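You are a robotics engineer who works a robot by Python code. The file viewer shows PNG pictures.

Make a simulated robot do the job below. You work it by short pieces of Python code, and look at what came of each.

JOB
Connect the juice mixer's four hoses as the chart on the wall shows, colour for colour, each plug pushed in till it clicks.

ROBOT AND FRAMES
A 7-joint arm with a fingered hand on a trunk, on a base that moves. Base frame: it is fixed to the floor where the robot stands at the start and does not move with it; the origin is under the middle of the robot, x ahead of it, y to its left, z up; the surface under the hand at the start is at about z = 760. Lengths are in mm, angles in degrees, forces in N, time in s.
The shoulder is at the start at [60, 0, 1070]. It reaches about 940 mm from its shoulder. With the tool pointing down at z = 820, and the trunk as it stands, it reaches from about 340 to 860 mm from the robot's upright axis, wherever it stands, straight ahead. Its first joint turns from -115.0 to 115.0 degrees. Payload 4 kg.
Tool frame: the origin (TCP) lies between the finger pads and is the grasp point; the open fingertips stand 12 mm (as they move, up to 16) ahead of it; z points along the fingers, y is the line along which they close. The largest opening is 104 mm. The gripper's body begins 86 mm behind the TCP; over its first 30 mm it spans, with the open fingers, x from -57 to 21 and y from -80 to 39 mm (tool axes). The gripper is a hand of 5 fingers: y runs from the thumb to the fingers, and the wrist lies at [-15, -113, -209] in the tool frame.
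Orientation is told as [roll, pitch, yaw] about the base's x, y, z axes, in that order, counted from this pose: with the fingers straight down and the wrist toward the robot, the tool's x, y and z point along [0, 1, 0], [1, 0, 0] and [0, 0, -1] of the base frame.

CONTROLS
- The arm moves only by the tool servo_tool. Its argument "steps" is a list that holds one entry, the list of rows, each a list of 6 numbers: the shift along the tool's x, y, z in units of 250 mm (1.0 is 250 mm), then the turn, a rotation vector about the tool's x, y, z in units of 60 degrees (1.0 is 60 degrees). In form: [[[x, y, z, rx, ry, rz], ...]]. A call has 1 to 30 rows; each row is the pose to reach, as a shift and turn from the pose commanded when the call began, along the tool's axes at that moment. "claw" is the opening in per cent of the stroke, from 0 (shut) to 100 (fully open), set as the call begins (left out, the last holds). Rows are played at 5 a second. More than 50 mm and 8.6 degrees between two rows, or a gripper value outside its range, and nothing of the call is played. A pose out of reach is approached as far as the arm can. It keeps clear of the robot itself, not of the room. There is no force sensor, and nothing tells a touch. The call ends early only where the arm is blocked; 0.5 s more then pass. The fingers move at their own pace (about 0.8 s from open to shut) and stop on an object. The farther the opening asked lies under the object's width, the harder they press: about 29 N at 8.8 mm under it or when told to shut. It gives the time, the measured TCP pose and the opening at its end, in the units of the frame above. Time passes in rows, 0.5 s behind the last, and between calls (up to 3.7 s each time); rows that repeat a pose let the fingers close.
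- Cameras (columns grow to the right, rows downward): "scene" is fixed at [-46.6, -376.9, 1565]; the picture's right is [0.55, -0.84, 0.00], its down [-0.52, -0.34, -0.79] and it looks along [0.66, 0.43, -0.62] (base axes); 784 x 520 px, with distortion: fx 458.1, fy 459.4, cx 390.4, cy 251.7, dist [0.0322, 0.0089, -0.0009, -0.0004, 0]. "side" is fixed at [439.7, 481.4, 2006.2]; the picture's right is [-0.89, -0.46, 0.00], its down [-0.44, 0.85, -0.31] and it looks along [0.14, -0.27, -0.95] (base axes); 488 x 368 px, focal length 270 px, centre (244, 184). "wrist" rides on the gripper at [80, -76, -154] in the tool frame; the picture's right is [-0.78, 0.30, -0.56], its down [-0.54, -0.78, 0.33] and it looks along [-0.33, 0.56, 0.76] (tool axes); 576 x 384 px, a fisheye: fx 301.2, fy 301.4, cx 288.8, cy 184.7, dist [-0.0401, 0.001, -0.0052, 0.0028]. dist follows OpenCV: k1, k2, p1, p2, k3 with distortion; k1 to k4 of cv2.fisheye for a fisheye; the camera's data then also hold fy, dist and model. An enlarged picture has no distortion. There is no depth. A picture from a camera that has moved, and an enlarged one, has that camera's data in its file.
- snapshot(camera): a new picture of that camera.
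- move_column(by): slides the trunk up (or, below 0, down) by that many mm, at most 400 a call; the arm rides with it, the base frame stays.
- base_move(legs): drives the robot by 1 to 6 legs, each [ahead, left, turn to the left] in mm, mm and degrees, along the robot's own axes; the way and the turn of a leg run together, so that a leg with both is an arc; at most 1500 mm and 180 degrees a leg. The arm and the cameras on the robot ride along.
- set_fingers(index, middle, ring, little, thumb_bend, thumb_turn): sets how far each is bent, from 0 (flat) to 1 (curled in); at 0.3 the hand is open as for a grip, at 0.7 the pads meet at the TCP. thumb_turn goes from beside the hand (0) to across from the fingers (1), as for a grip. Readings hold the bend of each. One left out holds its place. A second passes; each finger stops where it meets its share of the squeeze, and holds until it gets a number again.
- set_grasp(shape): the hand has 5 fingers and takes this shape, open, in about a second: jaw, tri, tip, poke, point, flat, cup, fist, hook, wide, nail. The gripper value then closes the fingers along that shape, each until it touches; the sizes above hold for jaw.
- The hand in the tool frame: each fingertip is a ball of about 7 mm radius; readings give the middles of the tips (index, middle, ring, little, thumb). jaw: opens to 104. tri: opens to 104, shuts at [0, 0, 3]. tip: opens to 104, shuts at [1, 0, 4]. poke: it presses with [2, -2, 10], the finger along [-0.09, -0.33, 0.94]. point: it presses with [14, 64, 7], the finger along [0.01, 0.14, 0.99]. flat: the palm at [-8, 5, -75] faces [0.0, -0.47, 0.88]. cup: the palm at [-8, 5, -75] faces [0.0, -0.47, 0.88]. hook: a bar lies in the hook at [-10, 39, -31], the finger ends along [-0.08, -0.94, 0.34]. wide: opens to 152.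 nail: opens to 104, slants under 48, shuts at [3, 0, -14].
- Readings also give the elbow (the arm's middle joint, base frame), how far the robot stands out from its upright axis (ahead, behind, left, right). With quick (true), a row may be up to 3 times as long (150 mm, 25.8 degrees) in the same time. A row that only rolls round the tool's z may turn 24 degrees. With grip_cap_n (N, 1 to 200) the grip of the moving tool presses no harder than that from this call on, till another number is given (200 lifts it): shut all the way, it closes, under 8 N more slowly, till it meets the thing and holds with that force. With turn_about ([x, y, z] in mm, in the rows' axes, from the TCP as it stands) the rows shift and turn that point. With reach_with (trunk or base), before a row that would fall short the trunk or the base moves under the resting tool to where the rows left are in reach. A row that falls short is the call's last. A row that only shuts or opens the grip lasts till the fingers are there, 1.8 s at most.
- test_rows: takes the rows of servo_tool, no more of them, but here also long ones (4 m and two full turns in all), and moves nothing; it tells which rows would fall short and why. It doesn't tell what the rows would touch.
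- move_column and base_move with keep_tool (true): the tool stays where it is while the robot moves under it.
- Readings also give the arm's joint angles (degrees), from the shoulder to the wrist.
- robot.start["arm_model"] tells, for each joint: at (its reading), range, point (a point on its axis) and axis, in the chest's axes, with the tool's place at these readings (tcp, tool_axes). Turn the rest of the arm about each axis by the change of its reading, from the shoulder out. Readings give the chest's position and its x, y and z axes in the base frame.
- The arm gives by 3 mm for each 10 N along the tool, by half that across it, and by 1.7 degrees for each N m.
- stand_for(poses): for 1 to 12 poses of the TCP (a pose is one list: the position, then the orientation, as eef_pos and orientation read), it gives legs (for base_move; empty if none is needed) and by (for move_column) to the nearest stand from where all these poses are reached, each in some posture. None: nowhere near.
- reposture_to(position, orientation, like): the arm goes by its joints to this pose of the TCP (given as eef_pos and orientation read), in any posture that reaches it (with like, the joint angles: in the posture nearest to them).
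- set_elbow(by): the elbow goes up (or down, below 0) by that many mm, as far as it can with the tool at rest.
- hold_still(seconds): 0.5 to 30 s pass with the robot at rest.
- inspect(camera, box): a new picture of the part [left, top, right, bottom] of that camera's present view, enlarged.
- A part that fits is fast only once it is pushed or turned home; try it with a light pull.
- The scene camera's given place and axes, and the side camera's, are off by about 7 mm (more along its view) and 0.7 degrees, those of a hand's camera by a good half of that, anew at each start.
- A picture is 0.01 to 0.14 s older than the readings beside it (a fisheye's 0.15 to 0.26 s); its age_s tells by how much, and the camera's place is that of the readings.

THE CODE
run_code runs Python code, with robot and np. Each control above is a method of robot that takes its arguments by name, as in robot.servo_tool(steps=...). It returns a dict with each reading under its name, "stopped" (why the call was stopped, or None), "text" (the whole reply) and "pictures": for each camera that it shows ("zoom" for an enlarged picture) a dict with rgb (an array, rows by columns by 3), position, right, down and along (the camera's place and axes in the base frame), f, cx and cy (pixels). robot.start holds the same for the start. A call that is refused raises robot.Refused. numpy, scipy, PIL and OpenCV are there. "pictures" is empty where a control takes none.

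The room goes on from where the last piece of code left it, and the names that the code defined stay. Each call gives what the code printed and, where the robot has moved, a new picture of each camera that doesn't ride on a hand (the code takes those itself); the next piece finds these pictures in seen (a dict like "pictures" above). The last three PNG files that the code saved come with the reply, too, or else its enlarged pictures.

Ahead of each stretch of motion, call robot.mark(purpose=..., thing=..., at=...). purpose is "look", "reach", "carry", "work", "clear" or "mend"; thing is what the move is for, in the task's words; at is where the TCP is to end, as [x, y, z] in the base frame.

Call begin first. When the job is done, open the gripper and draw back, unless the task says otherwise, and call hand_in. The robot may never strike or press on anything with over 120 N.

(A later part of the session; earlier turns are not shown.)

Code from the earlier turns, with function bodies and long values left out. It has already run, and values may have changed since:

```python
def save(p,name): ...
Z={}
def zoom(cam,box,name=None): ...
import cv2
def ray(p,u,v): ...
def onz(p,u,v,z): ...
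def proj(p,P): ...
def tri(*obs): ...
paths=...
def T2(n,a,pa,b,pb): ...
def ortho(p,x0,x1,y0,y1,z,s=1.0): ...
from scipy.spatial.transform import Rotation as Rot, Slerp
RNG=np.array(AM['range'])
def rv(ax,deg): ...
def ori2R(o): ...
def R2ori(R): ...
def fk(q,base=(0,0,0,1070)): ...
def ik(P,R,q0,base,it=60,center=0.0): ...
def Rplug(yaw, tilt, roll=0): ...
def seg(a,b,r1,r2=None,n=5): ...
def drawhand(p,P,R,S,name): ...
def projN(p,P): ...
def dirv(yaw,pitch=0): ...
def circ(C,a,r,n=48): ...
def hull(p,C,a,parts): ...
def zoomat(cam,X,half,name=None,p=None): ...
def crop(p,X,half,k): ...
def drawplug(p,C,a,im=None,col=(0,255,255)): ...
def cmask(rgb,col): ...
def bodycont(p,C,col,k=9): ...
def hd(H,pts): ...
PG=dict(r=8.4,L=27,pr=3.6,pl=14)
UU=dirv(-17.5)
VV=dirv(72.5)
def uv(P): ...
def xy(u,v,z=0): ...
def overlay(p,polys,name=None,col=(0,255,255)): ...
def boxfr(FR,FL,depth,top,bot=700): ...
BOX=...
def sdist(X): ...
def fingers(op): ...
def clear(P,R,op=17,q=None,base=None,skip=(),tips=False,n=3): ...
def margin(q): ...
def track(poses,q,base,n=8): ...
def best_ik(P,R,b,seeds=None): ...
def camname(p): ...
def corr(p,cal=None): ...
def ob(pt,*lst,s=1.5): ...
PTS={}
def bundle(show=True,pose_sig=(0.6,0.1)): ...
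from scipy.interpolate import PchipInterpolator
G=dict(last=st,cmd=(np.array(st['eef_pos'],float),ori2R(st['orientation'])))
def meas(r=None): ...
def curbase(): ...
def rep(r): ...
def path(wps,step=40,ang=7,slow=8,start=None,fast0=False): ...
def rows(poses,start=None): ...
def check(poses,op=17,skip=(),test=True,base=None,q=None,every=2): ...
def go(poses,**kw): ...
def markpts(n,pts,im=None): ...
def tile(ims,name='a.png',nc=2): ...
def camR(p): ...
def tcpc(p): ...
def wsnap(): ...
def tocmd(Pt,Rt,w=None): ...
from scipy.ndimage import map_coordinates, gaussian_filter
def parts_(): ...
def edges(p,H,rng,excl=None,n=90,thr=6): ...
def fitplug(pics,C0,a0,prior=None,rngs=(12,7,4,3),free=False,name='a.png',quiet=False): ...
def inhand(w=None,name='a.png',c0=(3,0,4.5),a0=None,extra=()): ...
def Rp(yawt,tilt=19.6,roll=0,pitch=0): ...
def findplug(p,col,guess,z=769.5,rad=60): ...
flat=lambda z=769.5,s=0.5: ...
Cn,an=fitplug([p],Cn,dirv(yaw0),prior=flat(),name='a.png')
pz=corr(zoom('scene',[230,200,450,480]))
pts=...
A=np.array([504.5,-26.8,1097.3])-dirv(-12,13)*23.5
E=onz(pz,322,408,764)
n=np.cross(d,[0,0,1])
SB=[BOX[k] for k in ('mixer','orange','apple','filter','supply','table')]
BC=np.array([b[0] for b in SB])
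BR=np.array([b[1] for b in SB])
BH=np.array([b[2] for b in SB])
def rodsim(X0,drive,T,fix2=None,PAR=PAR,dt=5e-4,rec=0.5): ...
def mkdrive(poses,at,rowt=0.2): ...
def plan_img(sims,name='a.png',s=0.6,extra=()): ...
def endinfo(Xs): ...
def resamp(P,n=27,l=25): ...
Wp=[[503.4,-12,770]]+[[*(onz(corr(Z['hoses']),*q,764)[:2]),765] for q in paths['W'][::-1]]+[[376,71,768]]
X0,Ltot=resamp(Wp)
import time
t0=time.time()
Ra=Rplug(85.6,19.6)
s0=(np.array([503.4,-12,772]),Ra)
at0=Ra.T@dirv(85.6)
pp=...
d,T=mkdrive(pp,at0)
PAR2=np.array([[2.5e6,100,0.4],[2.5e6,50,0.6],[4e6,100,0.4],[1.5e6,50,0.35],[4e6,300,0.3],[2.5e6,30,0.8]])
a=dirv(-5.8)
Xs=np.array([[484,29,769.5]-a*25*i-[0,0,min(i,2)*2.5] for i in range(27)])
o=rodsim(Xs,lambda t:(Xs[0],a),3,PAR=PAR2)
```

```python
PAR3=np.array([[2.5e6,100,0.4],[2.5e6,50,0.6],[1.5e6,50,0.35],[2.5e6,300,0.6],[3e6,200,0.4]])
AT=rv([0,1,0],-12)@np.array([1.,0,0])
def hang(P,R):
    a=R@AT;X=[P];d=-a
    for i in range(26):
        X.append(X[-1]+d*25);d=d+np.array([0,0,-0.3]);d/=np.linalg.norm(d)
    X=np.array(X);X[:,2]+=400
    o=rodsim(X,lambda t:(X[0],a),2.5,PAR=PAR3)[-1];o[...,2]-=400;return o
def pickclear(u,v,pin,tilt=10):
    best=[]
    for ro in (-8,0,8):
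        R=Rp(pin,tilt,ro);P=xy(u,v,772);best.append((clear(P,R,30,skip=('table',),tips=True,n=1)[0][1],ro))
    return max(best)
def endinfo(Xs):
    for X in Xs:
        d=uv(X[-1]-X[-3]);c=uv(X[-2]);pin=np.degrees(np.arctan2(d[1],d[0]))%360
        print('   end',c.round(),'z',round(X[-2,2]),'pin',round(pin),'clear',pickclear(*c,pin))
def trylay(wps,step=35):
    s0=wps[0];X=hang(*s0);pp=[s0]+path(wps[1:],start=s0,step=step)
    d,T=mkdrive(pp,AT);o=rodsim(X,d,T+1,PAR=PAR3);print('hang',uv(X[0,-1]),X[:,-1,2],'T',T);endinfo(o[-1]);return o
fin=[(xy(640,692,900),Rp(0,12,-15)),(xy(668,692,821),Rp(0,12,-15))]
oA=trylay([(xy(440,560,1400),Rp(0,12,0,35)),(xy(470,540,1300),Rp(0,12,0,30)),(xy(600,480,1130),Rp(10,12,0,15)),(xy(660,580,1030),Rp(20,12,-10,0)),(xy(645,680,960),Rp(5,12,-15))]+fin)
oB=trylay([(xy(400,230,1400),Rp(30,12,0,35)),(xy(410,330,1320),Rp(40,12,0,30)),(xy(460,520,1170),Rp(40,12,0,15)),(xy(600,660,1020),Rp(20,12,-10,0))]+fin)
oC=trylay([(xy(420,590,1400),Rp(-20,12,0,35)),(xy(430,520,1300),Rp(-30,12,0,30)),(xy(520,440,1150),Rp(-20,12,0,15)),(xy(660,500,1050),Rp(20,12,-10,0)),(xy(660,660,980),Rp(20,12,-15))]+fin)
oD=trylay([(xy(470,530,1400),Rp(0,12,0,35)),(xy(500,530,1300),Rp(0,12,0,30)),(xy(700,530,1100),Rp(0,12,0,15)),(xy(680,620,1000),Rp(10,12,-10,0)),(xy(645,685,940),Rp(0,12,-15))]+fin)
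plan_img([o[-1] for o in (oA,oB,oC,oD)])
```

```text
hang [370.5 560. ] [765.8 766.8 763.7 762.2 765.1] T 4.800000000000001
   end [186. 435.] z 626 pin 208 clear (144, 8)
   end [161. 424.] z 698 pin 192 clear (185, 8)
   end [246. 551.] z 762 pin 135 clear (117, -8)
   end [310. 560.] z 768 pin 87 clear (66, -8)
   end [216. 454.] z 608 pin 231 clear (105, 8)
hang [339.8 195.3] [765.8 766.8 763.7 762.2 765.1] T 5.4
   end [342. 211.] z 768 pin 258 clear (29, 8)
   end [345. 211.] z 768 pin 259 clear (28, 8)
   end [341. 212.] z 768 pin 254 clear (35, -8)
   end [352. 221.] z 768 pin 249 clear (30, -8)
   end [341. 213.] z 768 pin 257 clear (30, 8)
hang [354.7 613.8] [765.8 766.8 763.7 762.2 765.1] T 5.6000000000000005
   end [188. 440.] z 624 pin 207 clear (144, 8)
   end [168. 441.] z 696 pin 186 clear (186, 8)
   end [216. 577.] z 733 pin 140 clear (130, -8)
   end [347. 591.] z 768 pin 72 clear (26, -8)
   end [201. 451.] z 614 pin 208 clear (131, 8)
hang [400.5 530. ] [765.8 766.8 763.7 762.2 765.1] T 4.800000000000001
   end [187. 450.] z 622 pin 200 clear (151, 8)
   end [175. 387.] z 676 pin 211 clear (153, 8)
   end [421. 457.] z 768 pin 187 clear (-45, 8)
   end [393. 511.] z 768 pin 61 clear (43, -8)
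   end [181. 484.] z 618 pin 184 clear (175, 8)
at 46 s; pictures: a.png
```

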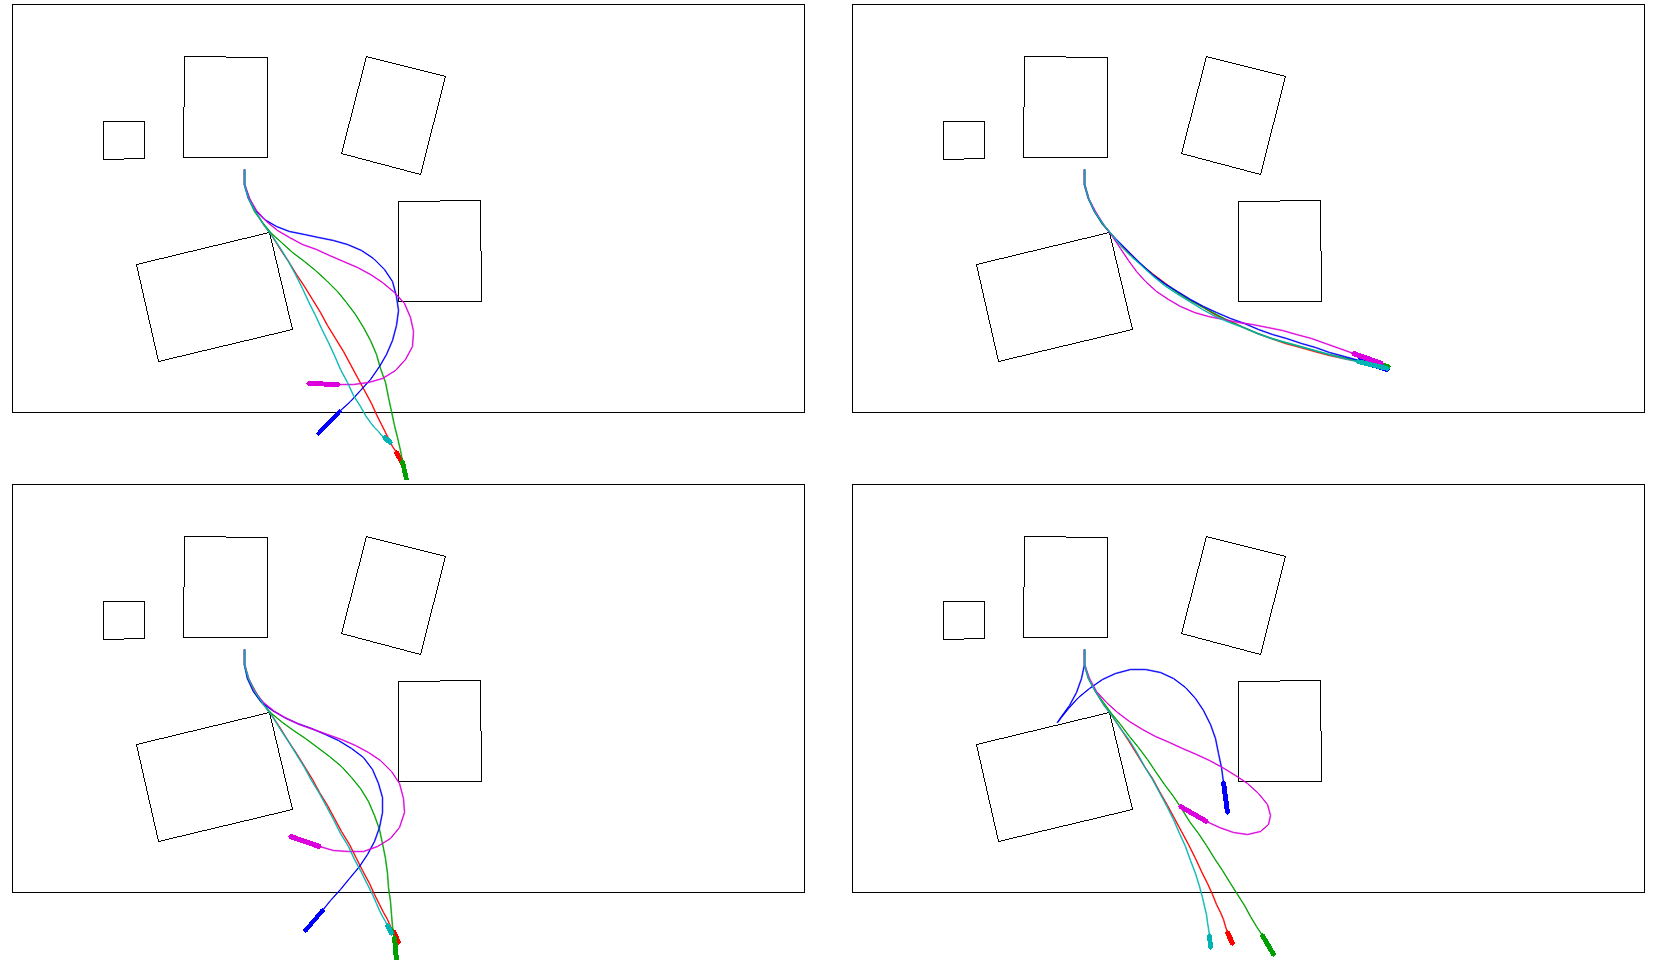

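```python
def coarse(p,C,a,rad=40):
    if 'sm' not in p:p['sm']=gaussian_filter(p['rgb'].astype(float),(1,1,0))
    gy,gx=np.gradient(p['sm'],axis=(0,1));X=[];N=[]
    Hb,Hp=[hull(p,C,a,q) for q in parts_()]
    for H,ex,n in ((Hb,Hp,80),(Hp,Hb,40)):
        H=H[:,0].astype(float);Hc=np.vstack([H,H[:1]]);s=np.r_[0,np.cumsum(np.linalg.norm(np.diff(Hc,axis=0),axis=1))]
        g=lambda t:np.stack([np.interp(t%s[-1],s,Hc[:,0]),np.interp(t%s[-1],s,Hc[:,1])],1)
        t=np.linspace(0,s[-1],n,endpoint=False);x=g(t);T=g(t+2)-g(t-2);T/=np.linalg.norm(T,axis=1)[:,None]
        k=hd(ex,x)<-3;X.append(x[k]);N.append(np.stack([T[k,1],-T[k,0]],1))
    X=np.vstack(X);N=np.vstack(N);best=(-1,0,0);h,w=gx.shape[:2]
    for du in range(-rad,rad+1,2):
        for dv in range(-rad,rad+1,2):
            u=np.clip(np.round(X[:,0]+du).astype(int),0,w-1);v=np.clip(np.round(X[:,1]+dv).astype(int),0,h-1)
            sc=np.minimum(np.linalg.norm(gx[v,u]*N[:,:1]+gy[v,u]*N[:,1:],axis=1),12).mean()
            if sc>best[0]:best=(sc,du,dv)
    c=proj(p,C);o,d=ray(p,c[0]+best[1],c[1]+best[2]);return o+d*np.linalg.norm(C-o)
def inhand(w=None,name='a.png',extra=()):
    w=w or wsnap();Pc,Rc=tcpc(w);c0,a0=G['ih']
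    C0=Pc+Rc@c0;z=corr(zoomat('wrist',Pc+Rc@[9,0,5],48,None,w));Z['ih']=z;C0=coarse(z,C0,Rc@a0,24)
    C,a=fitplug([z]+list(extra),C0,Rc@a0,prior=lambda C,a:[(Rc[:,1]@(C-Pc)+0.5)/1.5],name=name,rngs=(8,5,3,3))
    c=Rc.T@(C-Pc);at=Rc.T@a;G['ih']=(c,at)
    print('in hand c',c,'tilt %.1f yaw %.1f'%(np.degrees(np.arctan2(at[2],at[0])),np.degrees(np.arcsin(at[1]))),'tip',c+at*(PG['L']/2+PG['pl']),'tips',[G['last']['fingertips'][i] for i in (0,1,4)])
    return c,at
w=wsnap();pw=corr(zoomat('wrist',[482,28,769],48,'w5',w));C2=coarse(pw,np.array([482,28,769.]),dirv(-5.8))
C2,a2=fitplug([pw],C2,dirv(-5.8),prior=lambda C,a:[a[2]/0.03],name='b.png')
ps=corr(Z['s4']);print(proj(ps,Cn),proj(pw,C2))
X,e=tri((ps,*proj(ps,Cn)),(pw,*proj(pw,C2)));print(X,e,tcpc(w)[0])
```

```text
C [481.6  28.1 768.6] yaw -5.5 pitch 1.2 rms 0.49 sd [0.3 0.3 0.7 0.6 1.3]
[373.1 261.9] [315.3 241.5]
[482.8  28.6 771.3] [0.6, 0.6] [480.1  26.4 804.2]
at 46 s; pictures: w5.png, b.png
```

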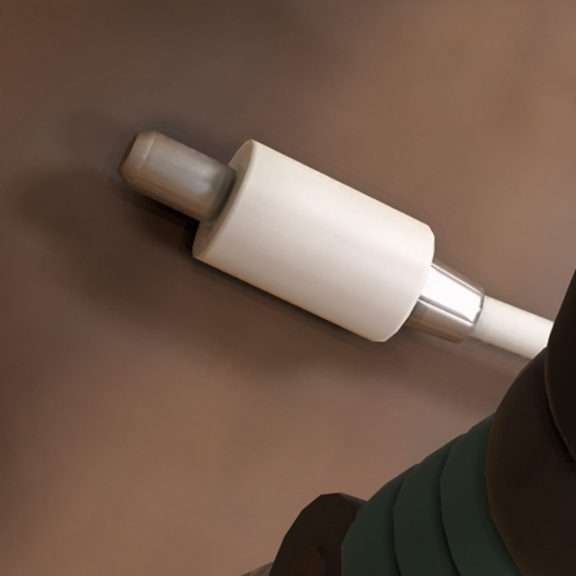

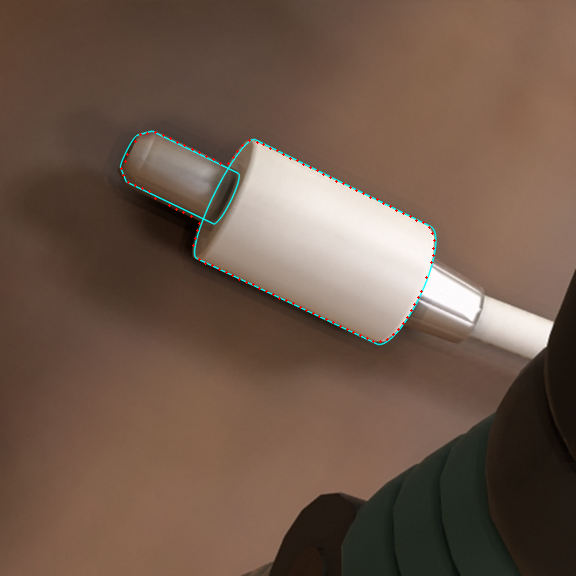

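```python
Cg=np.array([482.0,28.3,769.3]);a=dirv(-5.5);Pt=Cg-4.2*a;Pt[2]=770.8
robot.mark(purpose='mend',thing='white hose plug',at=[float(v) for v in Pt])
tg=tocmd(Pt,Rplug(-5.5,10),w)
r=go([G['cmd']]+path([tg],step=14,slow=3),claw=30);print(r['fingertips'])
w=wsnap();Pc,Rc=tcpc(w);print(Pc,R2ori(Rc))
pw=corr(zoomat('wrist',Pc+a*8,55,'w5',w));C3,a3=fitplug([pw],coarse(pw,Cg,a),a,prior=flat(769.3,1),name='b.png');print(Rc.T@(C3-Pc),(C3-Pc)@a)
zoomat('scene',Pc,40,'s5')
```

```text
t 48.7 pos [478.1, 29.0, 773.9] ori [9.8, -0.5, -95.4] w 29.9 q [1.5, 53.9, 28.1, 107.1, 107.5, -65.4, -5.0] base [-0.1, 1.0, 0.0] 1069.1 stopped None
[[8.3, 22.5, 4.5], [-8.5, 22.4, 4.7], [-25.7, -6.8, -55.1], [-36.1, -8.1, -61.6], [0.4, -23.3, 2.9]]
[478.6  28.7 772.8] [  9.8  -0.5 -95.4]
C [482.8  29.  768.1] yaw -5.8 pitch 1.1 rms 0.56 sd [0.2 0.2 0.5 0.6 1.1]
[ 3.3 -0.7  5.3] 4.1060097348205655
at 49 s; pictures: scene, side, w5.png, b.png, s5.png
```

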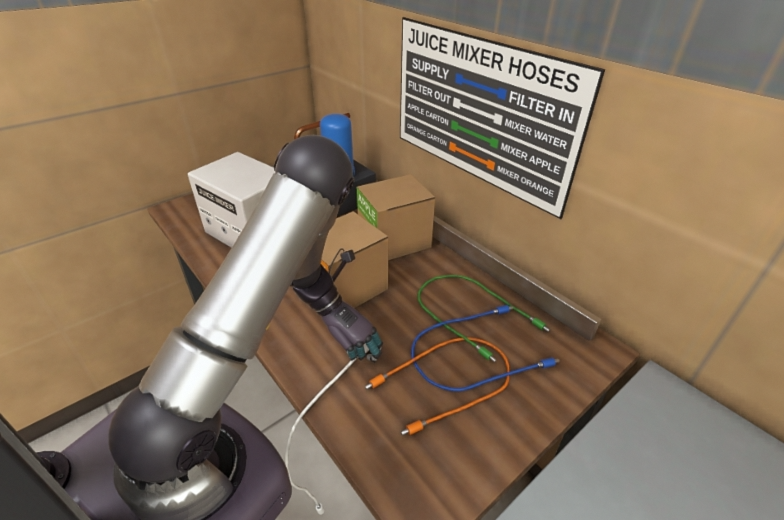

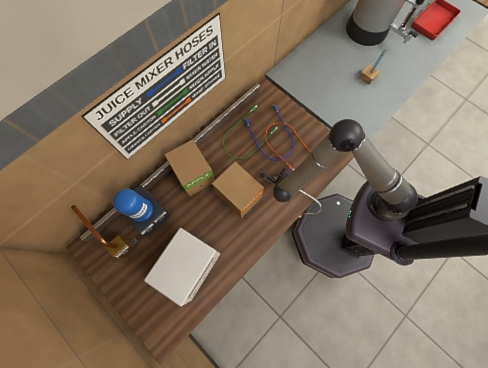

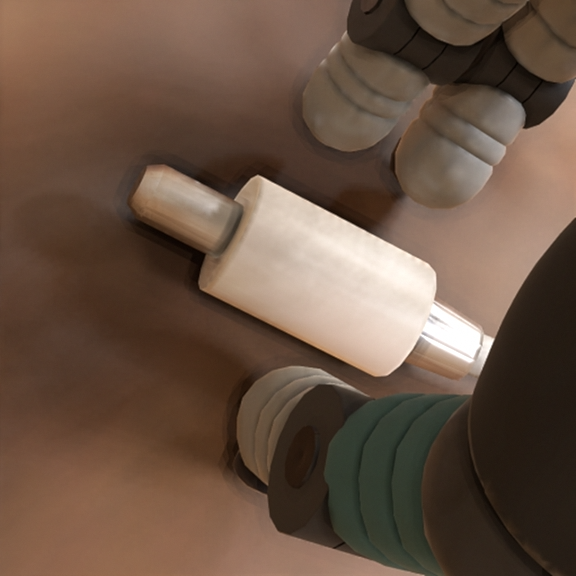

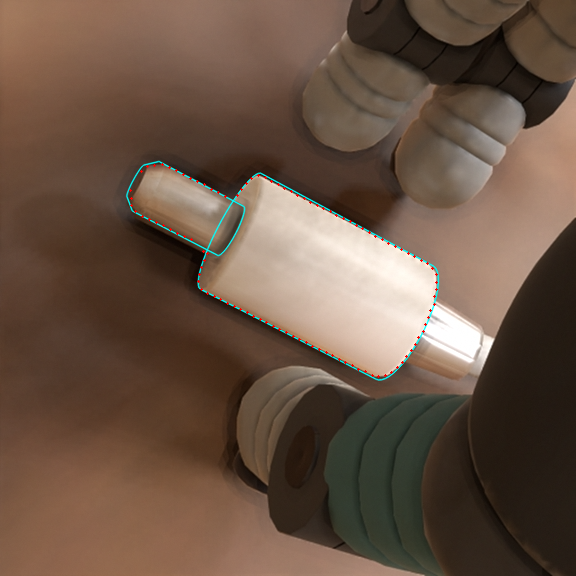

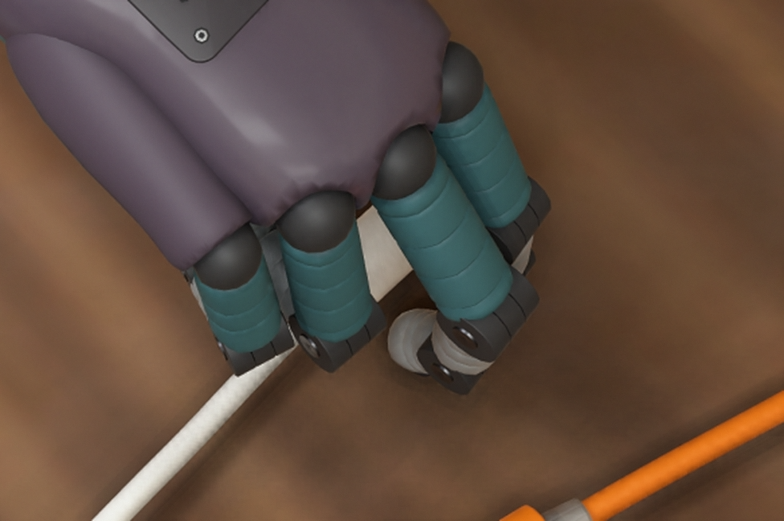

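```python
r=go([G['cmd']]*2,claw=6,grip_cap_n=10);print(r['fingertips'])
G['ih']=(np.array([3.3,-0.5,3.5]),rv([0,1,0],-10)@np.array([1.,0,0]))
c,at=inhand(name='a.png');Z['ih0']=Z['ih']
robot.mark(purpose='carry',thing='white hose to FILTER OUT',at=[float(v) for v in PTS['out']-dirv(-17.5)*40])
P0,R0_=G['cmd']
go(path([(P0+[0,0,45]-a*10,R0_)],step=16,slow=8))
c,at=inhand(name='b.png')
```

```text
t 50.4 pos [478.2, 29.1, 773.1] ori [9.8, -0.3, -95.6] w 11.6 q [1.8, 53.8, 28.1, 107.2, 107.5, -65.1, -5.0] base [-0.1, 1.0, 0.0] 1069.0 stopped None
[[9.6, 12.2, 3.7], [-8.3, 14.8, 4.2], [-25.1, -5.3, -62.6], [-36.9, -7.2, -67.4], [-0.2, -13.1, 2.6]]
C [482.9  28.7 770.7] yaw -3.1 pitch 2.6 rms 0.55 sd [0.2 0.3 0.5 0.7 1.4]
in hand c [3.6 0.5 3.2] tilt 7.1 yaw -2.5 tip [31.2 -0.7  6.7] tips [[9.6, 12.2, 3.7], [-8.3, 14.8, 4.2], [-0.2, -13.1, 2.6]]
t 52.0 pos [469.7, 31.8, 816.4] ori [9.8, 0.1, -95.5] w 11.6 q [3.4, 46.8, 31.2, 110.5, 111.6, -67.0, -8.1] base [-0.1, 1.0, 0.0] 1069.0 stopped None
C [472.2  30.8 813. ] yaw -3.7 pitch 2.5 rms 0.37 sd [0.2 0.3 0.6 0.7 1.5]
in hand c [ 3.5 -0.   3.3] tilt 7.3 yaw -1.8 tip [31.  -0.9  6.9] tips [[9.6, 12.2, 3.7], [-8.3, 13.2, 4.6], [-0.2, -13.1, 2.6]]
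at 52 s; pictures: scene, side, a.png, b.png
```

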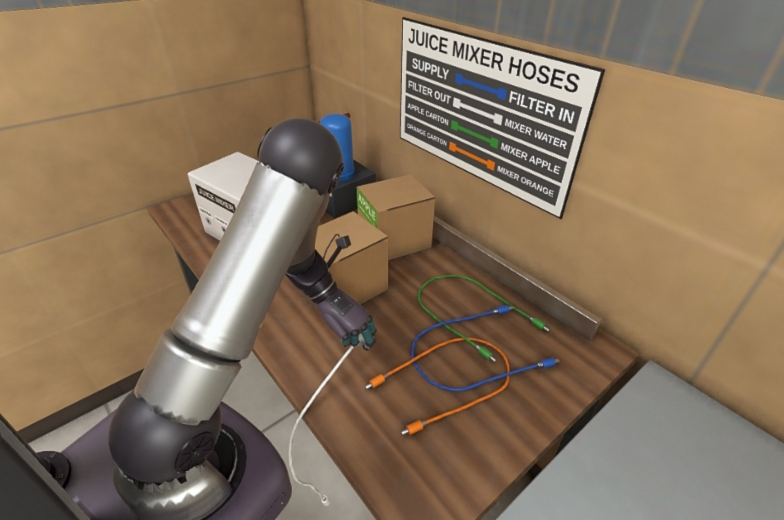

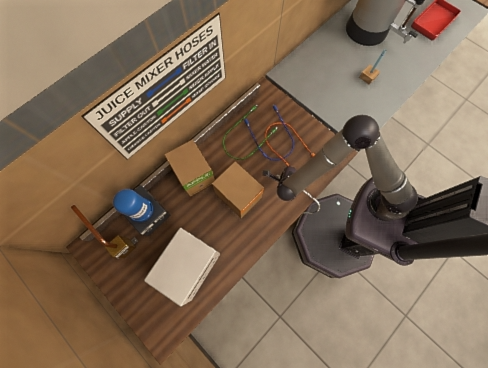

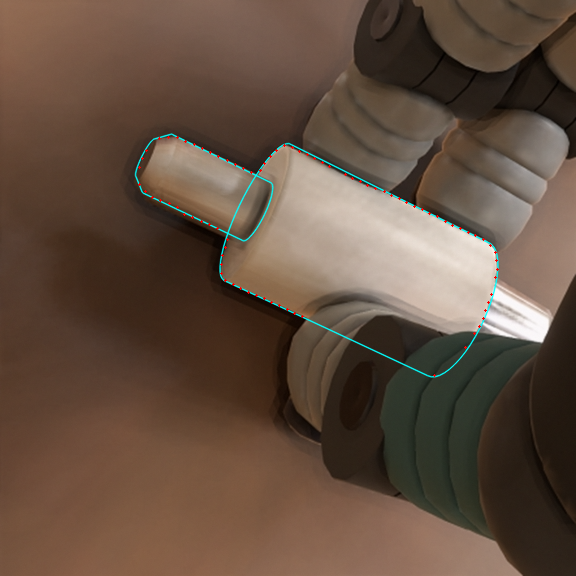

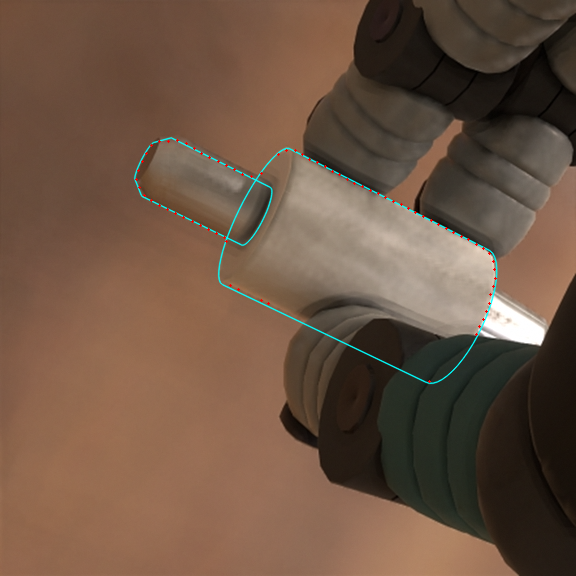

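```python
def simq(poses,q,b,op=17,skip=(),tag=''):
    worst=('',999);em=0;mm=999;jump=0
    for i,(p,R) in enumerate(poses):
        bb=b[i] if isinstance(b,list) else b
        q1,e=ik(p,R,q,bb,it=25,center=0.03);jump=max(jump,abs(q1-q).max());q=q1;c=clear(p,R,op,q,bb,skip=skip,n=1)[0];em=max(em,e);mm=min(mm,margin(q).min())
        if c[1]<worst[1]:worst=(c[0],c[1],i)
    print(tag,len(poses),'rows; end q',q.round(),'err %.0f margin %.0f jump %.0f'%(em,mm,jump),worst)
    return q,em,mm,worst[1]
TL=8
lift=path([(xy(445,165,950),Rp(8,TL,0,8)),(xy(415,170,1150),Rp(0,TL,0,22)),(xy(395,180,1320),Rp(0,TL,0,32)),(xy(430,200,1440),Rp(0,TL,0,35))],step=40,slow=6)
b0=curbase();q,e1,m1,c1=simq(lift,np.array(G['last']['joint angles']),b0,skip=('table',),tag='lift')
B1=xy(10,560);bs=[(B1[0]*s,B1[1]*s,0,1070) for s in np.linspace(0,1,20)]
q,e2,m2,c2=simq([lift[-1]]*20,q,bs,tag='drive')
lay=path([(xy(405,250,1395),Rp(20,TL,0,35)),(xy(415,340,1320),Rp(35,TL,0,30)),(xy(465,520,1170),Rp(35,TL,0,15)),(xy(600,660,1030),Rp(18,TL,-8,0)),(xy(638,690,920),Rp(3,TL,-18)),(xy(642,688,830),Rp(0,TL,-18))],start=lift[-1])
q,e3,m3,c3=simq(lay,q,bs[-1],tag='lay')
tr=robot.test_rows(steps=[rows(lift)])['text'];print(tr)
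if max(e1,e2,e3)<3 and min(c1,c2,c3)>8 and 'every row is in reach' in tr:
    go(lift);c,at=inhand(name='a.png')
    if G['last']['gripper_width']>8:
        r=rep(robot.base_move(legs=[[float(B1[0]),float(B1[1]),0]],keep_tool=True));print(r['text'][:300])
        G['cmd']=tcpc(wsnap());c,at=inhand(name='b.png')
```

```text
lift 19 rows; end q [ -20.   11.   22.   51.  113. -115.  -50.] err 20 margin 0 jump 11 ('orange', 66, 0)
drive 20 rows; end q [ -50.  -18.  -88.   58.  145.  -68. -109.] err 12 margin 0 jump 13 ('mixer', 289, 19)
lay 26 rows; end q [ -7.  68.   7.  60. 123. -86. -37.] err 73 margin 0 jump 11 ('mixer', 16, 22)
every row is in reach
fingertips at the last pose, as now bent (base frame): [[475.0, 46.0, 1445.0], [463.0, 49.0, 1432.0], [412.0, 84.0, 1472.0], [400.0, 89.0, 1468.0], [476.0, 73.0, 1439.0]]
at 53 s; pictures: scene, side
```

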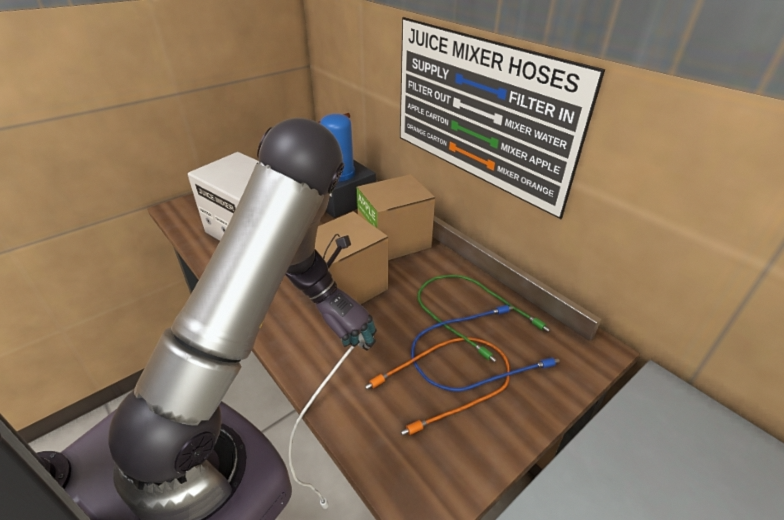

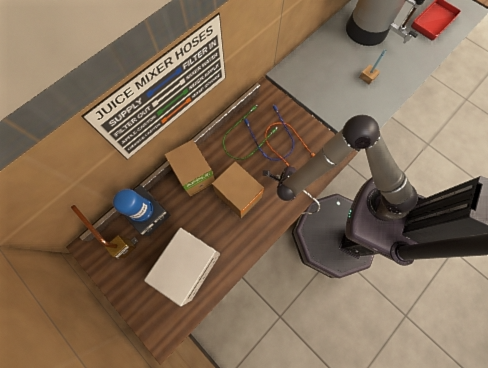

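```python
def ik(P,R,q0,base,it=60,center=0.0):
    q=np.array(q0,float);mid=RNG.mean(1);hw=(RNG[:,1]-RNG[:,0])/2
    for k in range(it):
        p,Rr,pts,axs=fk(q,base)
        e=np.r_[P-p,Rot.from_matrix(R@Rr.T).as_rotvec()*300];n=np.linalg.norm(e)
        if n<0.2 and (k>12 or center==0):break
        J=np.vstack([np.cross(axs,p-pts).T,axs.T*300]);e=e*min(1,100/n)
        m=margin(q);g=-((q-mid)/hw)**5*center-np.sign(q-mid)*np.maximum(0,1-m/18)**2*0.12*(center>0)
        W=np.ones(7)
        for _ in range(3):
            Jw=J*W;dq=Jw.T@np.linalg.solve(Jw@Jw.T+100*np.eye(6),e)+W*((np.eye(7)-np.linalg.pinv(Jw)@Jw)@(g*W))
            qn=q+np.degrees(dq);bad=((qn<RNG[:,0])|(qn>RNG[:,1]))&(m<0.01)&(W>0)
            if not bad.any():break
            W[bad]=0
        q=np.clip(qn,RNG[:,0],RNG[:,1])
    p,Rr,pts,axs=fk(q,base)
    return q,np.linalg.norm(np.r_[P-p,Rot.from_matrix(R@Rr.T).as_rotvec()*300])
q00=np.array(G['last']['joint angles'])
for dz,pit,B1 in [(0,50,xy(10,560)),(170,30,xy(30,540)),(170,40,xy(30,500)),(120,45,xy(40,500))]:
    print('dz',dz,'pitch',pit)
    lift=path([(xy(445,165,950),Rp(8,TL,0,8)),(xy(420,170,1100),Rp(3,TL,0,pit*.6)),(xy(420,190,1440-dz),Rp(0,TL,0,pit))],step=40,slow=6)
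    q,*_=simq(lift,q00,b0,skip=('table',),tag='lift');top=(lift[-1][0]+[0,0,dz],lift[-1][1])
    bs=[(B1[0]*s,B1[1]*s,0,1070+dz) for s in np.linspace(0,1,20)]
    q,*_=simq([top]*20,q,bs,tag='drive')
    lay=path([(xy(405,250,1395),Rp(15,TL,0,pit)),(xy(415,340,1320),Rp(25,TL,0,30)),(xy(465,520,1170),Rp(25,TL,0,15)),(xy(600,660,1030),Rp(15,TL,-8,0)),(xy(638,690,920),Rp(3,TL,-18)),(xy(642,688,830),Rp(0,TL,-18))],start=top)
    q,*_=simq(lay,q,bs[-1],tag='lay')
```

```text
dz 0 pitch 50
lift 19 rows; end q [   5.    2.   48.   69.  109. -108.  -35.] err 0 margin 7 jump 6 ('orange', 66, 0)
drive 20 rows; end q [ -23.  -18.  -73.   72.  158.  -48. -107.] err 86 margin 0 jump 87 ('mixer', 289, 19)
lay 25 rows; end q [ -3.  69.  14.  60. 117. -89. -36.] err 51 margin 0 jump 12 ('mixer', 16, 21)
dz 170 pitch 30
lift 14 rows; end q [  11.    3.   48.   87.  127. -102.  -29.] err 0 margin 13 jump 6 ('orange', 67, 0)
drive 20 rows; end q [  -5.  -14.  -62.   94.  155.  -43. -111.] err 62 margin 0 jump 56 ('mixer', 361, 19)
lay 25 rows; end q [ -3.  92.  24.  46. 105. -88. -27.] err 34 margin 0 jump 20 ('mixer', 16, 21)
dz 170 pitch 40
lift 14 rows; end q [ 10.  -0.  48.  94. 123. -97. -20.] err 0 margin 18 jump 6 ('orange', 67, 0)
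drive 20 rows; end q [  18.  -18.  -39.  105.  157.  -32. -104.] err 138 margin 0 jump 93 ('mixer', 369, 19)
lay 25 rows; end q [ -9.  95.  23.  37. 108. -92. -30.] err 51 margin 0 jump 26 ('mixer', 16, 21)
dz 120 pitch 45
lift 16 rows; end q [  9.  -2.  47.  89. 120. -99. -22.] err 0 margin 16 jump 6 ('orange', 66, 0)
drive 20 rows; end q [ -85.   13. -147.   99.  164.  -31.  -95.] err 233 margin 0 jump 79 ('mixer', 330, 19)
lay 25 rows; end q [-16.  84.   1.  48. 131. -84. -32.] err 134 margin 0 jump 33 ('mixer', 16, 21)
at 53 s; pictures: none, as the robot has not moved
```

```python
for pit,B1,mid in [(50,xy(40,450),(440,400,1265)),(50,xy(30,470),(445,380,1280)),(55,xy(50,420),(440,400,1265))]:
    lift=path([(xy(445,165,950),Rp(8,TL,0,8)),(xy(415,165,1150),Rp(3,TL,0,30)),(xy(395,170,1320),Rp(0,TL,0,pit-5)),(xy(405,195,1440),Rp(0,TL,0,pit))],step=40,slow=6)
    q,*_=simq(lift,q00,b0,skip=('table',),tag='lift')
    lay1=path([(xy(408,260,1385),Rp(10,TL,0,pit-5)),(xy(*mid),Rp(15,TL,0,30))],start=lift[-1])
    q,*_=simq(lay1,q,b0,tag='lay1')
    bs=[(B1[0]*s,B1[1]*s,0,1070) for s in np.linspace(0,1,20)]
    q,*_=simq([lay1[-1]]*20,q,bs,tag='drive')
    lay=path([(xy(485,520,1170),Rp(20,TL,0,15)),(xy(605,660,1030),Rp(15,TL,-8,0)),(xy(640,690,920),Rp(3,TL,-18)),(xy(642,688,830),Rp(0,TL,-18))],start=lay1[-1])
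    q,*_=simq(lay,q,bs[-1],tag='lay2')
    pk=path([(xy(630,680,1000),Rp(0,TL,-10)),(xy(480,450,1030),Rp(-40,10)),(xy(345,215,900),Rp(-100,10)),(xy(342,211,772),Rp(-102,10))],start=lay[-1])
    q,*_=simq(pk,q,bs[-1],skip=('table',),tag='pick2')
X=hang(*lift[-1]);pp=[lift[-1]]+lay1+[lay1[-1]]*8+lay;d,T=mkdrive(pp,AT);o=rodsim(X,d,T+1,PAR=PAR3);print(uv(X[0,-1]));endinfo(o[-1])
```

```text
lift 19 rows; end q [   2.    1.   46.   69.  110. -110.  -34.] err 0 margin 5 jump 6 ('orange', 66, 0)
lay1 9 rows; end q [ -38.   27.   16.   57.  121. -105.  -34.] err 0 margin 6 jump 8 ('table', 306, 0)
drive 20 rows; end q [  34.  -18.    4.  108.  164.  -52. -104.] err 104 margin 0 jump 111 ('table', 286, 19)
lay2 18 rows; end q [-17.  74.   9.  47. 127. -97. -37.] err 95 margin 0 jump 61 ('mixer', 17, 14)
pick2 26 rows; end q [ 69.  55.  25. 101. 139. -71.  15.] err 0 margin 12 jump 7 ('mixer', 17, 1)
lift 19 rows; end q [   2.    1.   46.   69.  110. -110.  -34.] err 0 margin 5 jump 6 ('orange', 66, 0)
lay1 9 rows; end q [ -34.   25.   19.   58.  121. -105.  -36.] err 0 margin 6 jump 7 ('table', 306, 0)
drive 20 rows; end q [-26. -18. -40. 107. 132. -59. -77.] err 100 margin 0 jump 70 ('table', 291, 19)
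lay2 18 rows; end q [-15.  73.   9.  49. 126. -95. -37.] err 116 margin 0 jump 79 ('mixer', 17, 14)
pick2 26 rows; end q [ 69.  56.  24.  97. 139. -72.  12.] err 0 margin 13 jump 7 ('mixer', 17, 1)
lift 19 rows; end q [   1.   -1.   44.   74.  109. -106.  -29.] err 0 margin 8 jump 6 ('orange', 66, 0)
lay1 9 rows; end q [ -37.   28.   18.   57.  120. -106.  -33.] err 0 margin 7 jump 8 ('table', 306, 0)
drive 20 rows; end q [ 64. -18.  38. 118. 164. -38. -98.] err 166 margin 0 jump 160 ('table', 282, 19)
lay2 18 rows; end q [ -19.   76.   11.   42.  126. -100.  -36.] err 101 margin 0 jump 62 ('mixer', 17, 14)
pick2 26 rows; end q [ 68.  54.  27. 106. 138. -69.  19.] err 0 margin 10 jump 8 ('mixer', 17, 1)
[354.1 195. ]
   end [340. 192.] z 768 pin 258 clear (46, 8)
   end [345. 196.] z 768 pin 258 clear (43, -8)
   end [347. 190.] z 768 pin 259 clear (46, -8)
   end [356. 218.] z 768 pin 246 clear (35, -8)
   end [340. 193.] z 768 pin 259 clear (45, 8)
at 53 s; pictures: none, as the robot has not moved
```

```python
pit=50
lift=path([(xy(445,165,950),Rp(8,TL,0,8)),(xy(415,165,1150),Rp(3,TL,0,30)),(xy(395,170,1320),Rp(0,TL,0,pit-5)),(xy(405,195,1440),Rp(0,TL,0,pit))],step=40,slow=6)
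ql,*_=simq(lift,q00,b0,skip=('table',),tag='lift')
for B1,mid,mp,my in [(xy(-60,620),(450,400,1260),25,10),(xy(-40,600),(470,400,1245),22,10),(xy(-30,560),(480,400,1240),25,10)]:
    lay1=path([(xy(410,260,1385),Rp(8,TL,0,pit-8)),(xy(*mid),Rp(my,TL,0,mp))],start=lift[-1])
    q,*_=simq(lay1,ql,b0,tag='lay1')
    bs=[(B1[0]*s,B1[1]*s,0,1070) for s in np.linspace(0,1,30)]
    q,*_=simq([lay1[-1]]*30,q,bs,tag='drive')
    lay=path([(xy(510,530,1155),Rp(15,TL,0,12)),(xy(605,660,1030),Rp(12,TL,-8,0)),(xy(640,690,920),Rp(3,TL,-18)),(xy(642,688,830),Rp(0,TL,-18))],start=lay1[-1])
    q,*_=simq(lay,q,bs[-1],tag='lay2')
    q,*_=simq([(xy(668,688,821),Rp(0,TL,-18))],q,bs[-1],tag='in',skip=('filter',))
    pk=path([(xy(630,680,1000),Rp(0,TL,-10)),(xy(480,450,1030),Rp(-40,10)),(xy(345,200,900),Rp(-100,10)),(xy(342,195,772),Rp(-102,10))],start=lay[-1])
    q,*_=simq(pk,q,bs[-1],skip=('table',),tag='pick2')
X=hang(*lift[-1]);pp=[lift[-1]]+lay1+[lay1[-1]]*8+lay;d,T=mkdrive(pp,AT);o=rodsim(X,d,T+1,PAR=PAR3);print(uv(X[0,-1]));endinfo(o[-1]);print(uv(PTS['out']))
```

```text
lift 19 rows; end q [   2.    1.   46.   69.  110. -110.  -34.] err 0 margin 5 jump 6 ('orange', 66, 0)
lay1 10 rows; end q [ -46.   33.   -4.   47.  133. -108.  -41.] err 0 margin 4 jump 9 ('table', 306, 0)
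drive 30 rows; end q [ -13.   -2.  -54.   90.  157.  -47. -104.] err 0 margin 7 jump 7 ('table', 306, 0)
lay2 17 rows; end q [ -2.  75.   1.  45. 125. -83. -49.] err 0 margin 9 jump 8 ('mixer', 17, 13)
in 1 rows; end q [ -1.  81.   3.  33. 123. -86. -54.] err 0 margin 29 jump 13 ('mixer', 18, 0)
pick2 26 rows; end q [ 70.  76.  26.  51. 132. -93.  -9.] err 0 margin 17 jump 14 ('mixer', 17, 1)
lay1 10 rows; end q [ -43.   36.   -3.   43.  134. -109.  -44.] err 0 margin 4 jump 8 ('table', 306, 0)
drive 30 rows; end q [  -9.   -2.  -46.   92.  154.  -50. -100.] err 0 margin 7 jump 6 ('table', 306, 0)
lay2 17 rows; end q [ -5.  72.  -0.  50. 127. -83. -46.] err 0 margin 13 jump 7 ('mixer', 17, 13)
in 1 rows; end q [ -4.  78.   2.  39. 125. -86. -50.] err 0 margin 29 jump 11 ('mixer', 23, 0)
pick2 26 rows; end q [ 71.  71.  25.  61. 134. -89.  -6.] err 0 margin 21 jump 12 ('mixer', 17, 1)
lay1 10 rows; end q [ -41.   35.    3.   46.  130. -106.  -40.] err 0 margin 4 jump 8 ('table', 306, 0)
drive 30 rows; end q [ -5.  -6. -35.  97. 145. -49. -89.] err 0 margin 9 jump 5 ('table', 306, 0)
lay2 17 rows; end q [ -8.  74.   3.  47. 126. -87. -45.] err 0 margin 13 jump 8 ('mixer', 17, 13)
in 1 rows; end q [ -6.  80.   5.  35. 124. -90. -49.] err 0 margin 25 jump 11 ('mixer', 21, 0)
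pick2 26 rows; end q [ 71.  67.  25.  71. 135. -85.  -1.] err 0 margin 18 jump 13 ('mixer', 17, 1)
[348.1 195. ]
   end [336. 220.] z 768 pin 255 clear (28, 8)
   end [363. 281.] z 771 pin 251 clear (-20, 8)
   end [348. 190.] z 768 pin 260 clear (44, 8)
   end [356. 221.] z 768 pin 246 clear (32, -8)
   end [347. 251.] z 768 pin 241 clear (14, -8)
[691.2 687.5]
at 53 s; pictures: none, as the robot has not moved
```

```python
print(robot.test_rows(steps=[rows(lift)])['text'][:200])
go(lift);c,at=inhand(name='a.png')
zoom('scene',[200,200,500,500],'y');zoom('side',[250,120,370,230],'x')
```

```text
every row is in reach
fingertips at the last pose, as now bent (base frame): [[449.0, 49.0, 1447.0], [440.0, 51.0, 1432.0], [381.0, 88.0, 1455.0], [371.0, 93.0, 1448.0], [451.0, 75.0, 1440.0]]
t 57.6 pos [445.7, 63.1, 1441.0] ori [57.6, 0.1, -107.4] w 10.8 q [5.8, 0.5, 49.2, 69.5, 110.4, -109.2, -34.5] base [-0.1, 1.0, 0.0] 1069.1 stopped None
C [ 452.5   62.6 1441. ] yaw -11.8 pitch 54.8 rms 0.42 sd [0.3 0.4 0.6 0.8 1.4]
in hand c [ 4.1 -0.9  3. ] tilt 2.7 yaw -3.4 tip [31.8 -2.5  4.3] tips [[8.1, 12.8, 4.5], [-8.9, 12.9, 3.3], [-0.2, -13.1, 2.6]]
at 60 s; pictures: scene, side, a.png, y.png, x.png
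```

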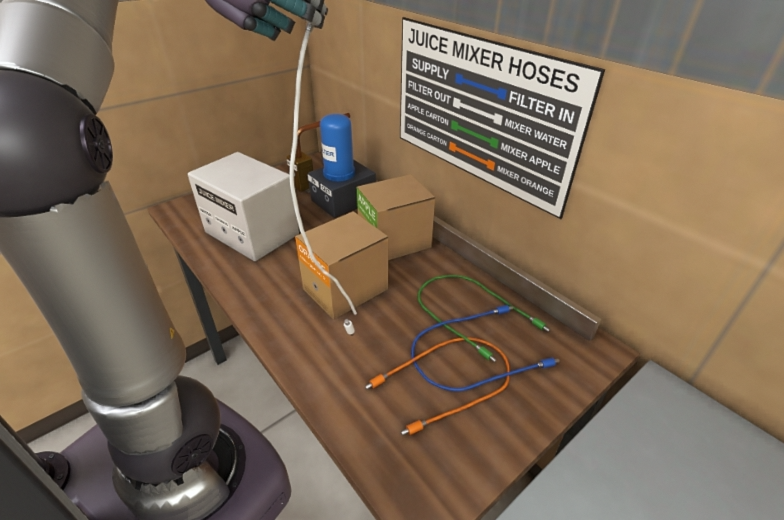

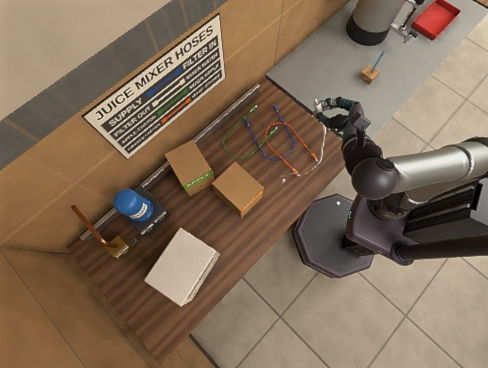

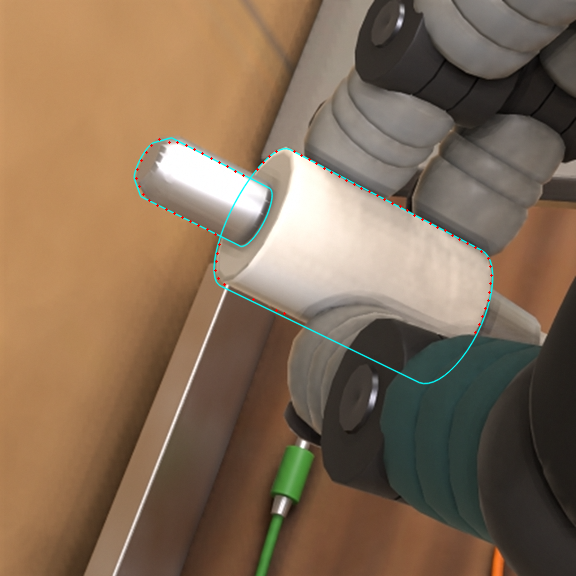

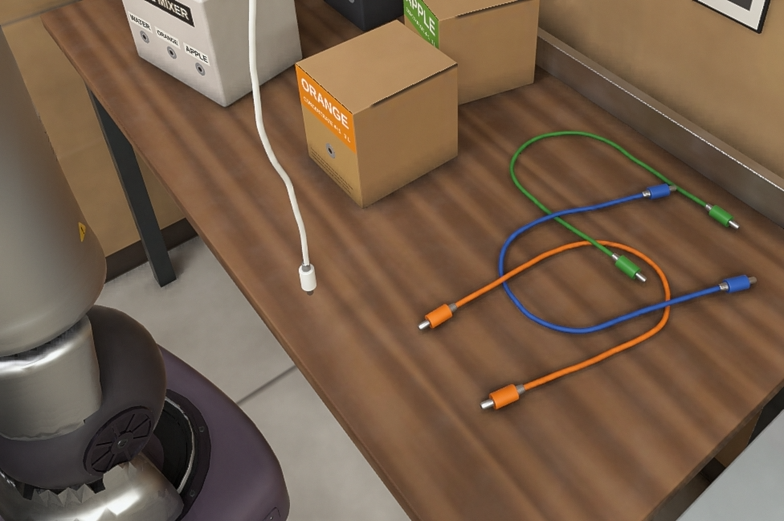

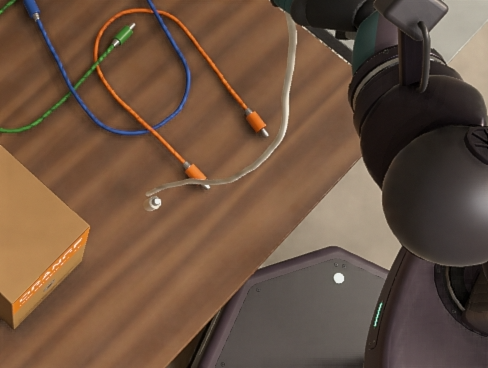

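```python
X3,e=tri((corr(seen['scene']),349,327),(corr(seen['side']),283,181));zc=float(np.clip(X3[2],805,850))
s1=uv(onz(corr(Z['y']),307,278,zc));s2=uv(onz(corr(Z['x']),153,203,zc));print(X3,e,uv(X3),s1,s2)
us=[uv(X3)[0],s1[0],s2[0]];um=(max(us)+min(us))/2;du=float(np.clip(335-um,-25,10));gap=zc-27.5-760;print(um,du,gap)
P0,R0_=G['cmd'];Pa=P0+UU*du-[0,0,max(0,gap-14)]
pp=path([(Pa,R0_)],step=14,slow=3)+[(Pa-[0,0,2.2*i],R0_) for i in range(1,13)]
pp+=path([(xy(405+du,265,1345),Rp(8,TL,0,45)),(xy(455,395,1235),Rp(10,TL,0,30))],start=pp[-1],step=32)
tr=robot.test_rows(steps=[rows(pp[-30:])])['text'];print(len(pp),tr[:200])
if 'every row is in reach' in tr:
    go(pp,claw=4,grip_cap_n=16)
    Z['y']=zoom('scene',[200,200,500,500]);save(Z['y'],'y.png')
    B1=xy(-50,610);r=rep(robot.base_move(legs=[[float(B1[0]),float(B1[1]),0]],keep_tool=True));print(r['text'][:200])
    w=wsnap();G['cmd']=tcpc(w);c,at=inhand(w,name='b.png')
```

```text
[463.   53.7 843.2] [0.4, 0.4] [425.4 190.4] [305.4 179. ] [426.7 190.1]
366.0341828208461 -25.0 55.72286451226216
29 every row is in reach
fingertips at the last pose, as now bent (base frame): [[560.0, 225.0, 1239.0], [547.0, 226.0, 1228.0], [494.0, 251.0, 1272.0], [481.0, 254.0, 1270.0], [557.0, 252.0, 1235.0]]
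t 70.4 pos [552.7, 238.4, 1234.2] ori [37.9, -0.1, -97.4] w 10.7 q [-25.5, 32.0, 35.4, 58.7, 112.4, -110.6, -25.7] base [-0.1, 1.0, 0.0] 1069.2 stopped None
t 82.9 pos [548.5, 231.2, 1236.6] ori [38.0, -0.1, -97.6] w 9.3 q [20.5, -4.3, -22.5, 98.3, 158.1, -37.5, -101.3] base [133.4, 590.3, 0.3] 1069.4 stopped None
time: 82.9
eef_pos: [548.5, 231.2, 1236.6]
orientation: [38.0, -0.1, -97.6]
gripper_width: 9.3
shape: tri
bend: [0.66, 0.65, 1.0, 1.0, 0.66, 1.0]
fingertips: [[9.5, 10.6, 4.7], [-7.8, 13.0, 4.0], [-25
C [ 554.5  231.1 1235.8] yaw -4.0 pitch 35.5 rms 0.98 sd [0.1 0.4 0.7 0.7 1.4]
in hand c [ 4.  -0.3  4.7] tilt 2.4 yaw -2.9 tip [31.7 -1.7  5.8] tips [[9.5, 10.6, 4.7], [-7.8, 13.0, 4.0], [-0.2, -13.1, 2.6]]
at 83 s; pictures: scene, side, y.png, b.png
```

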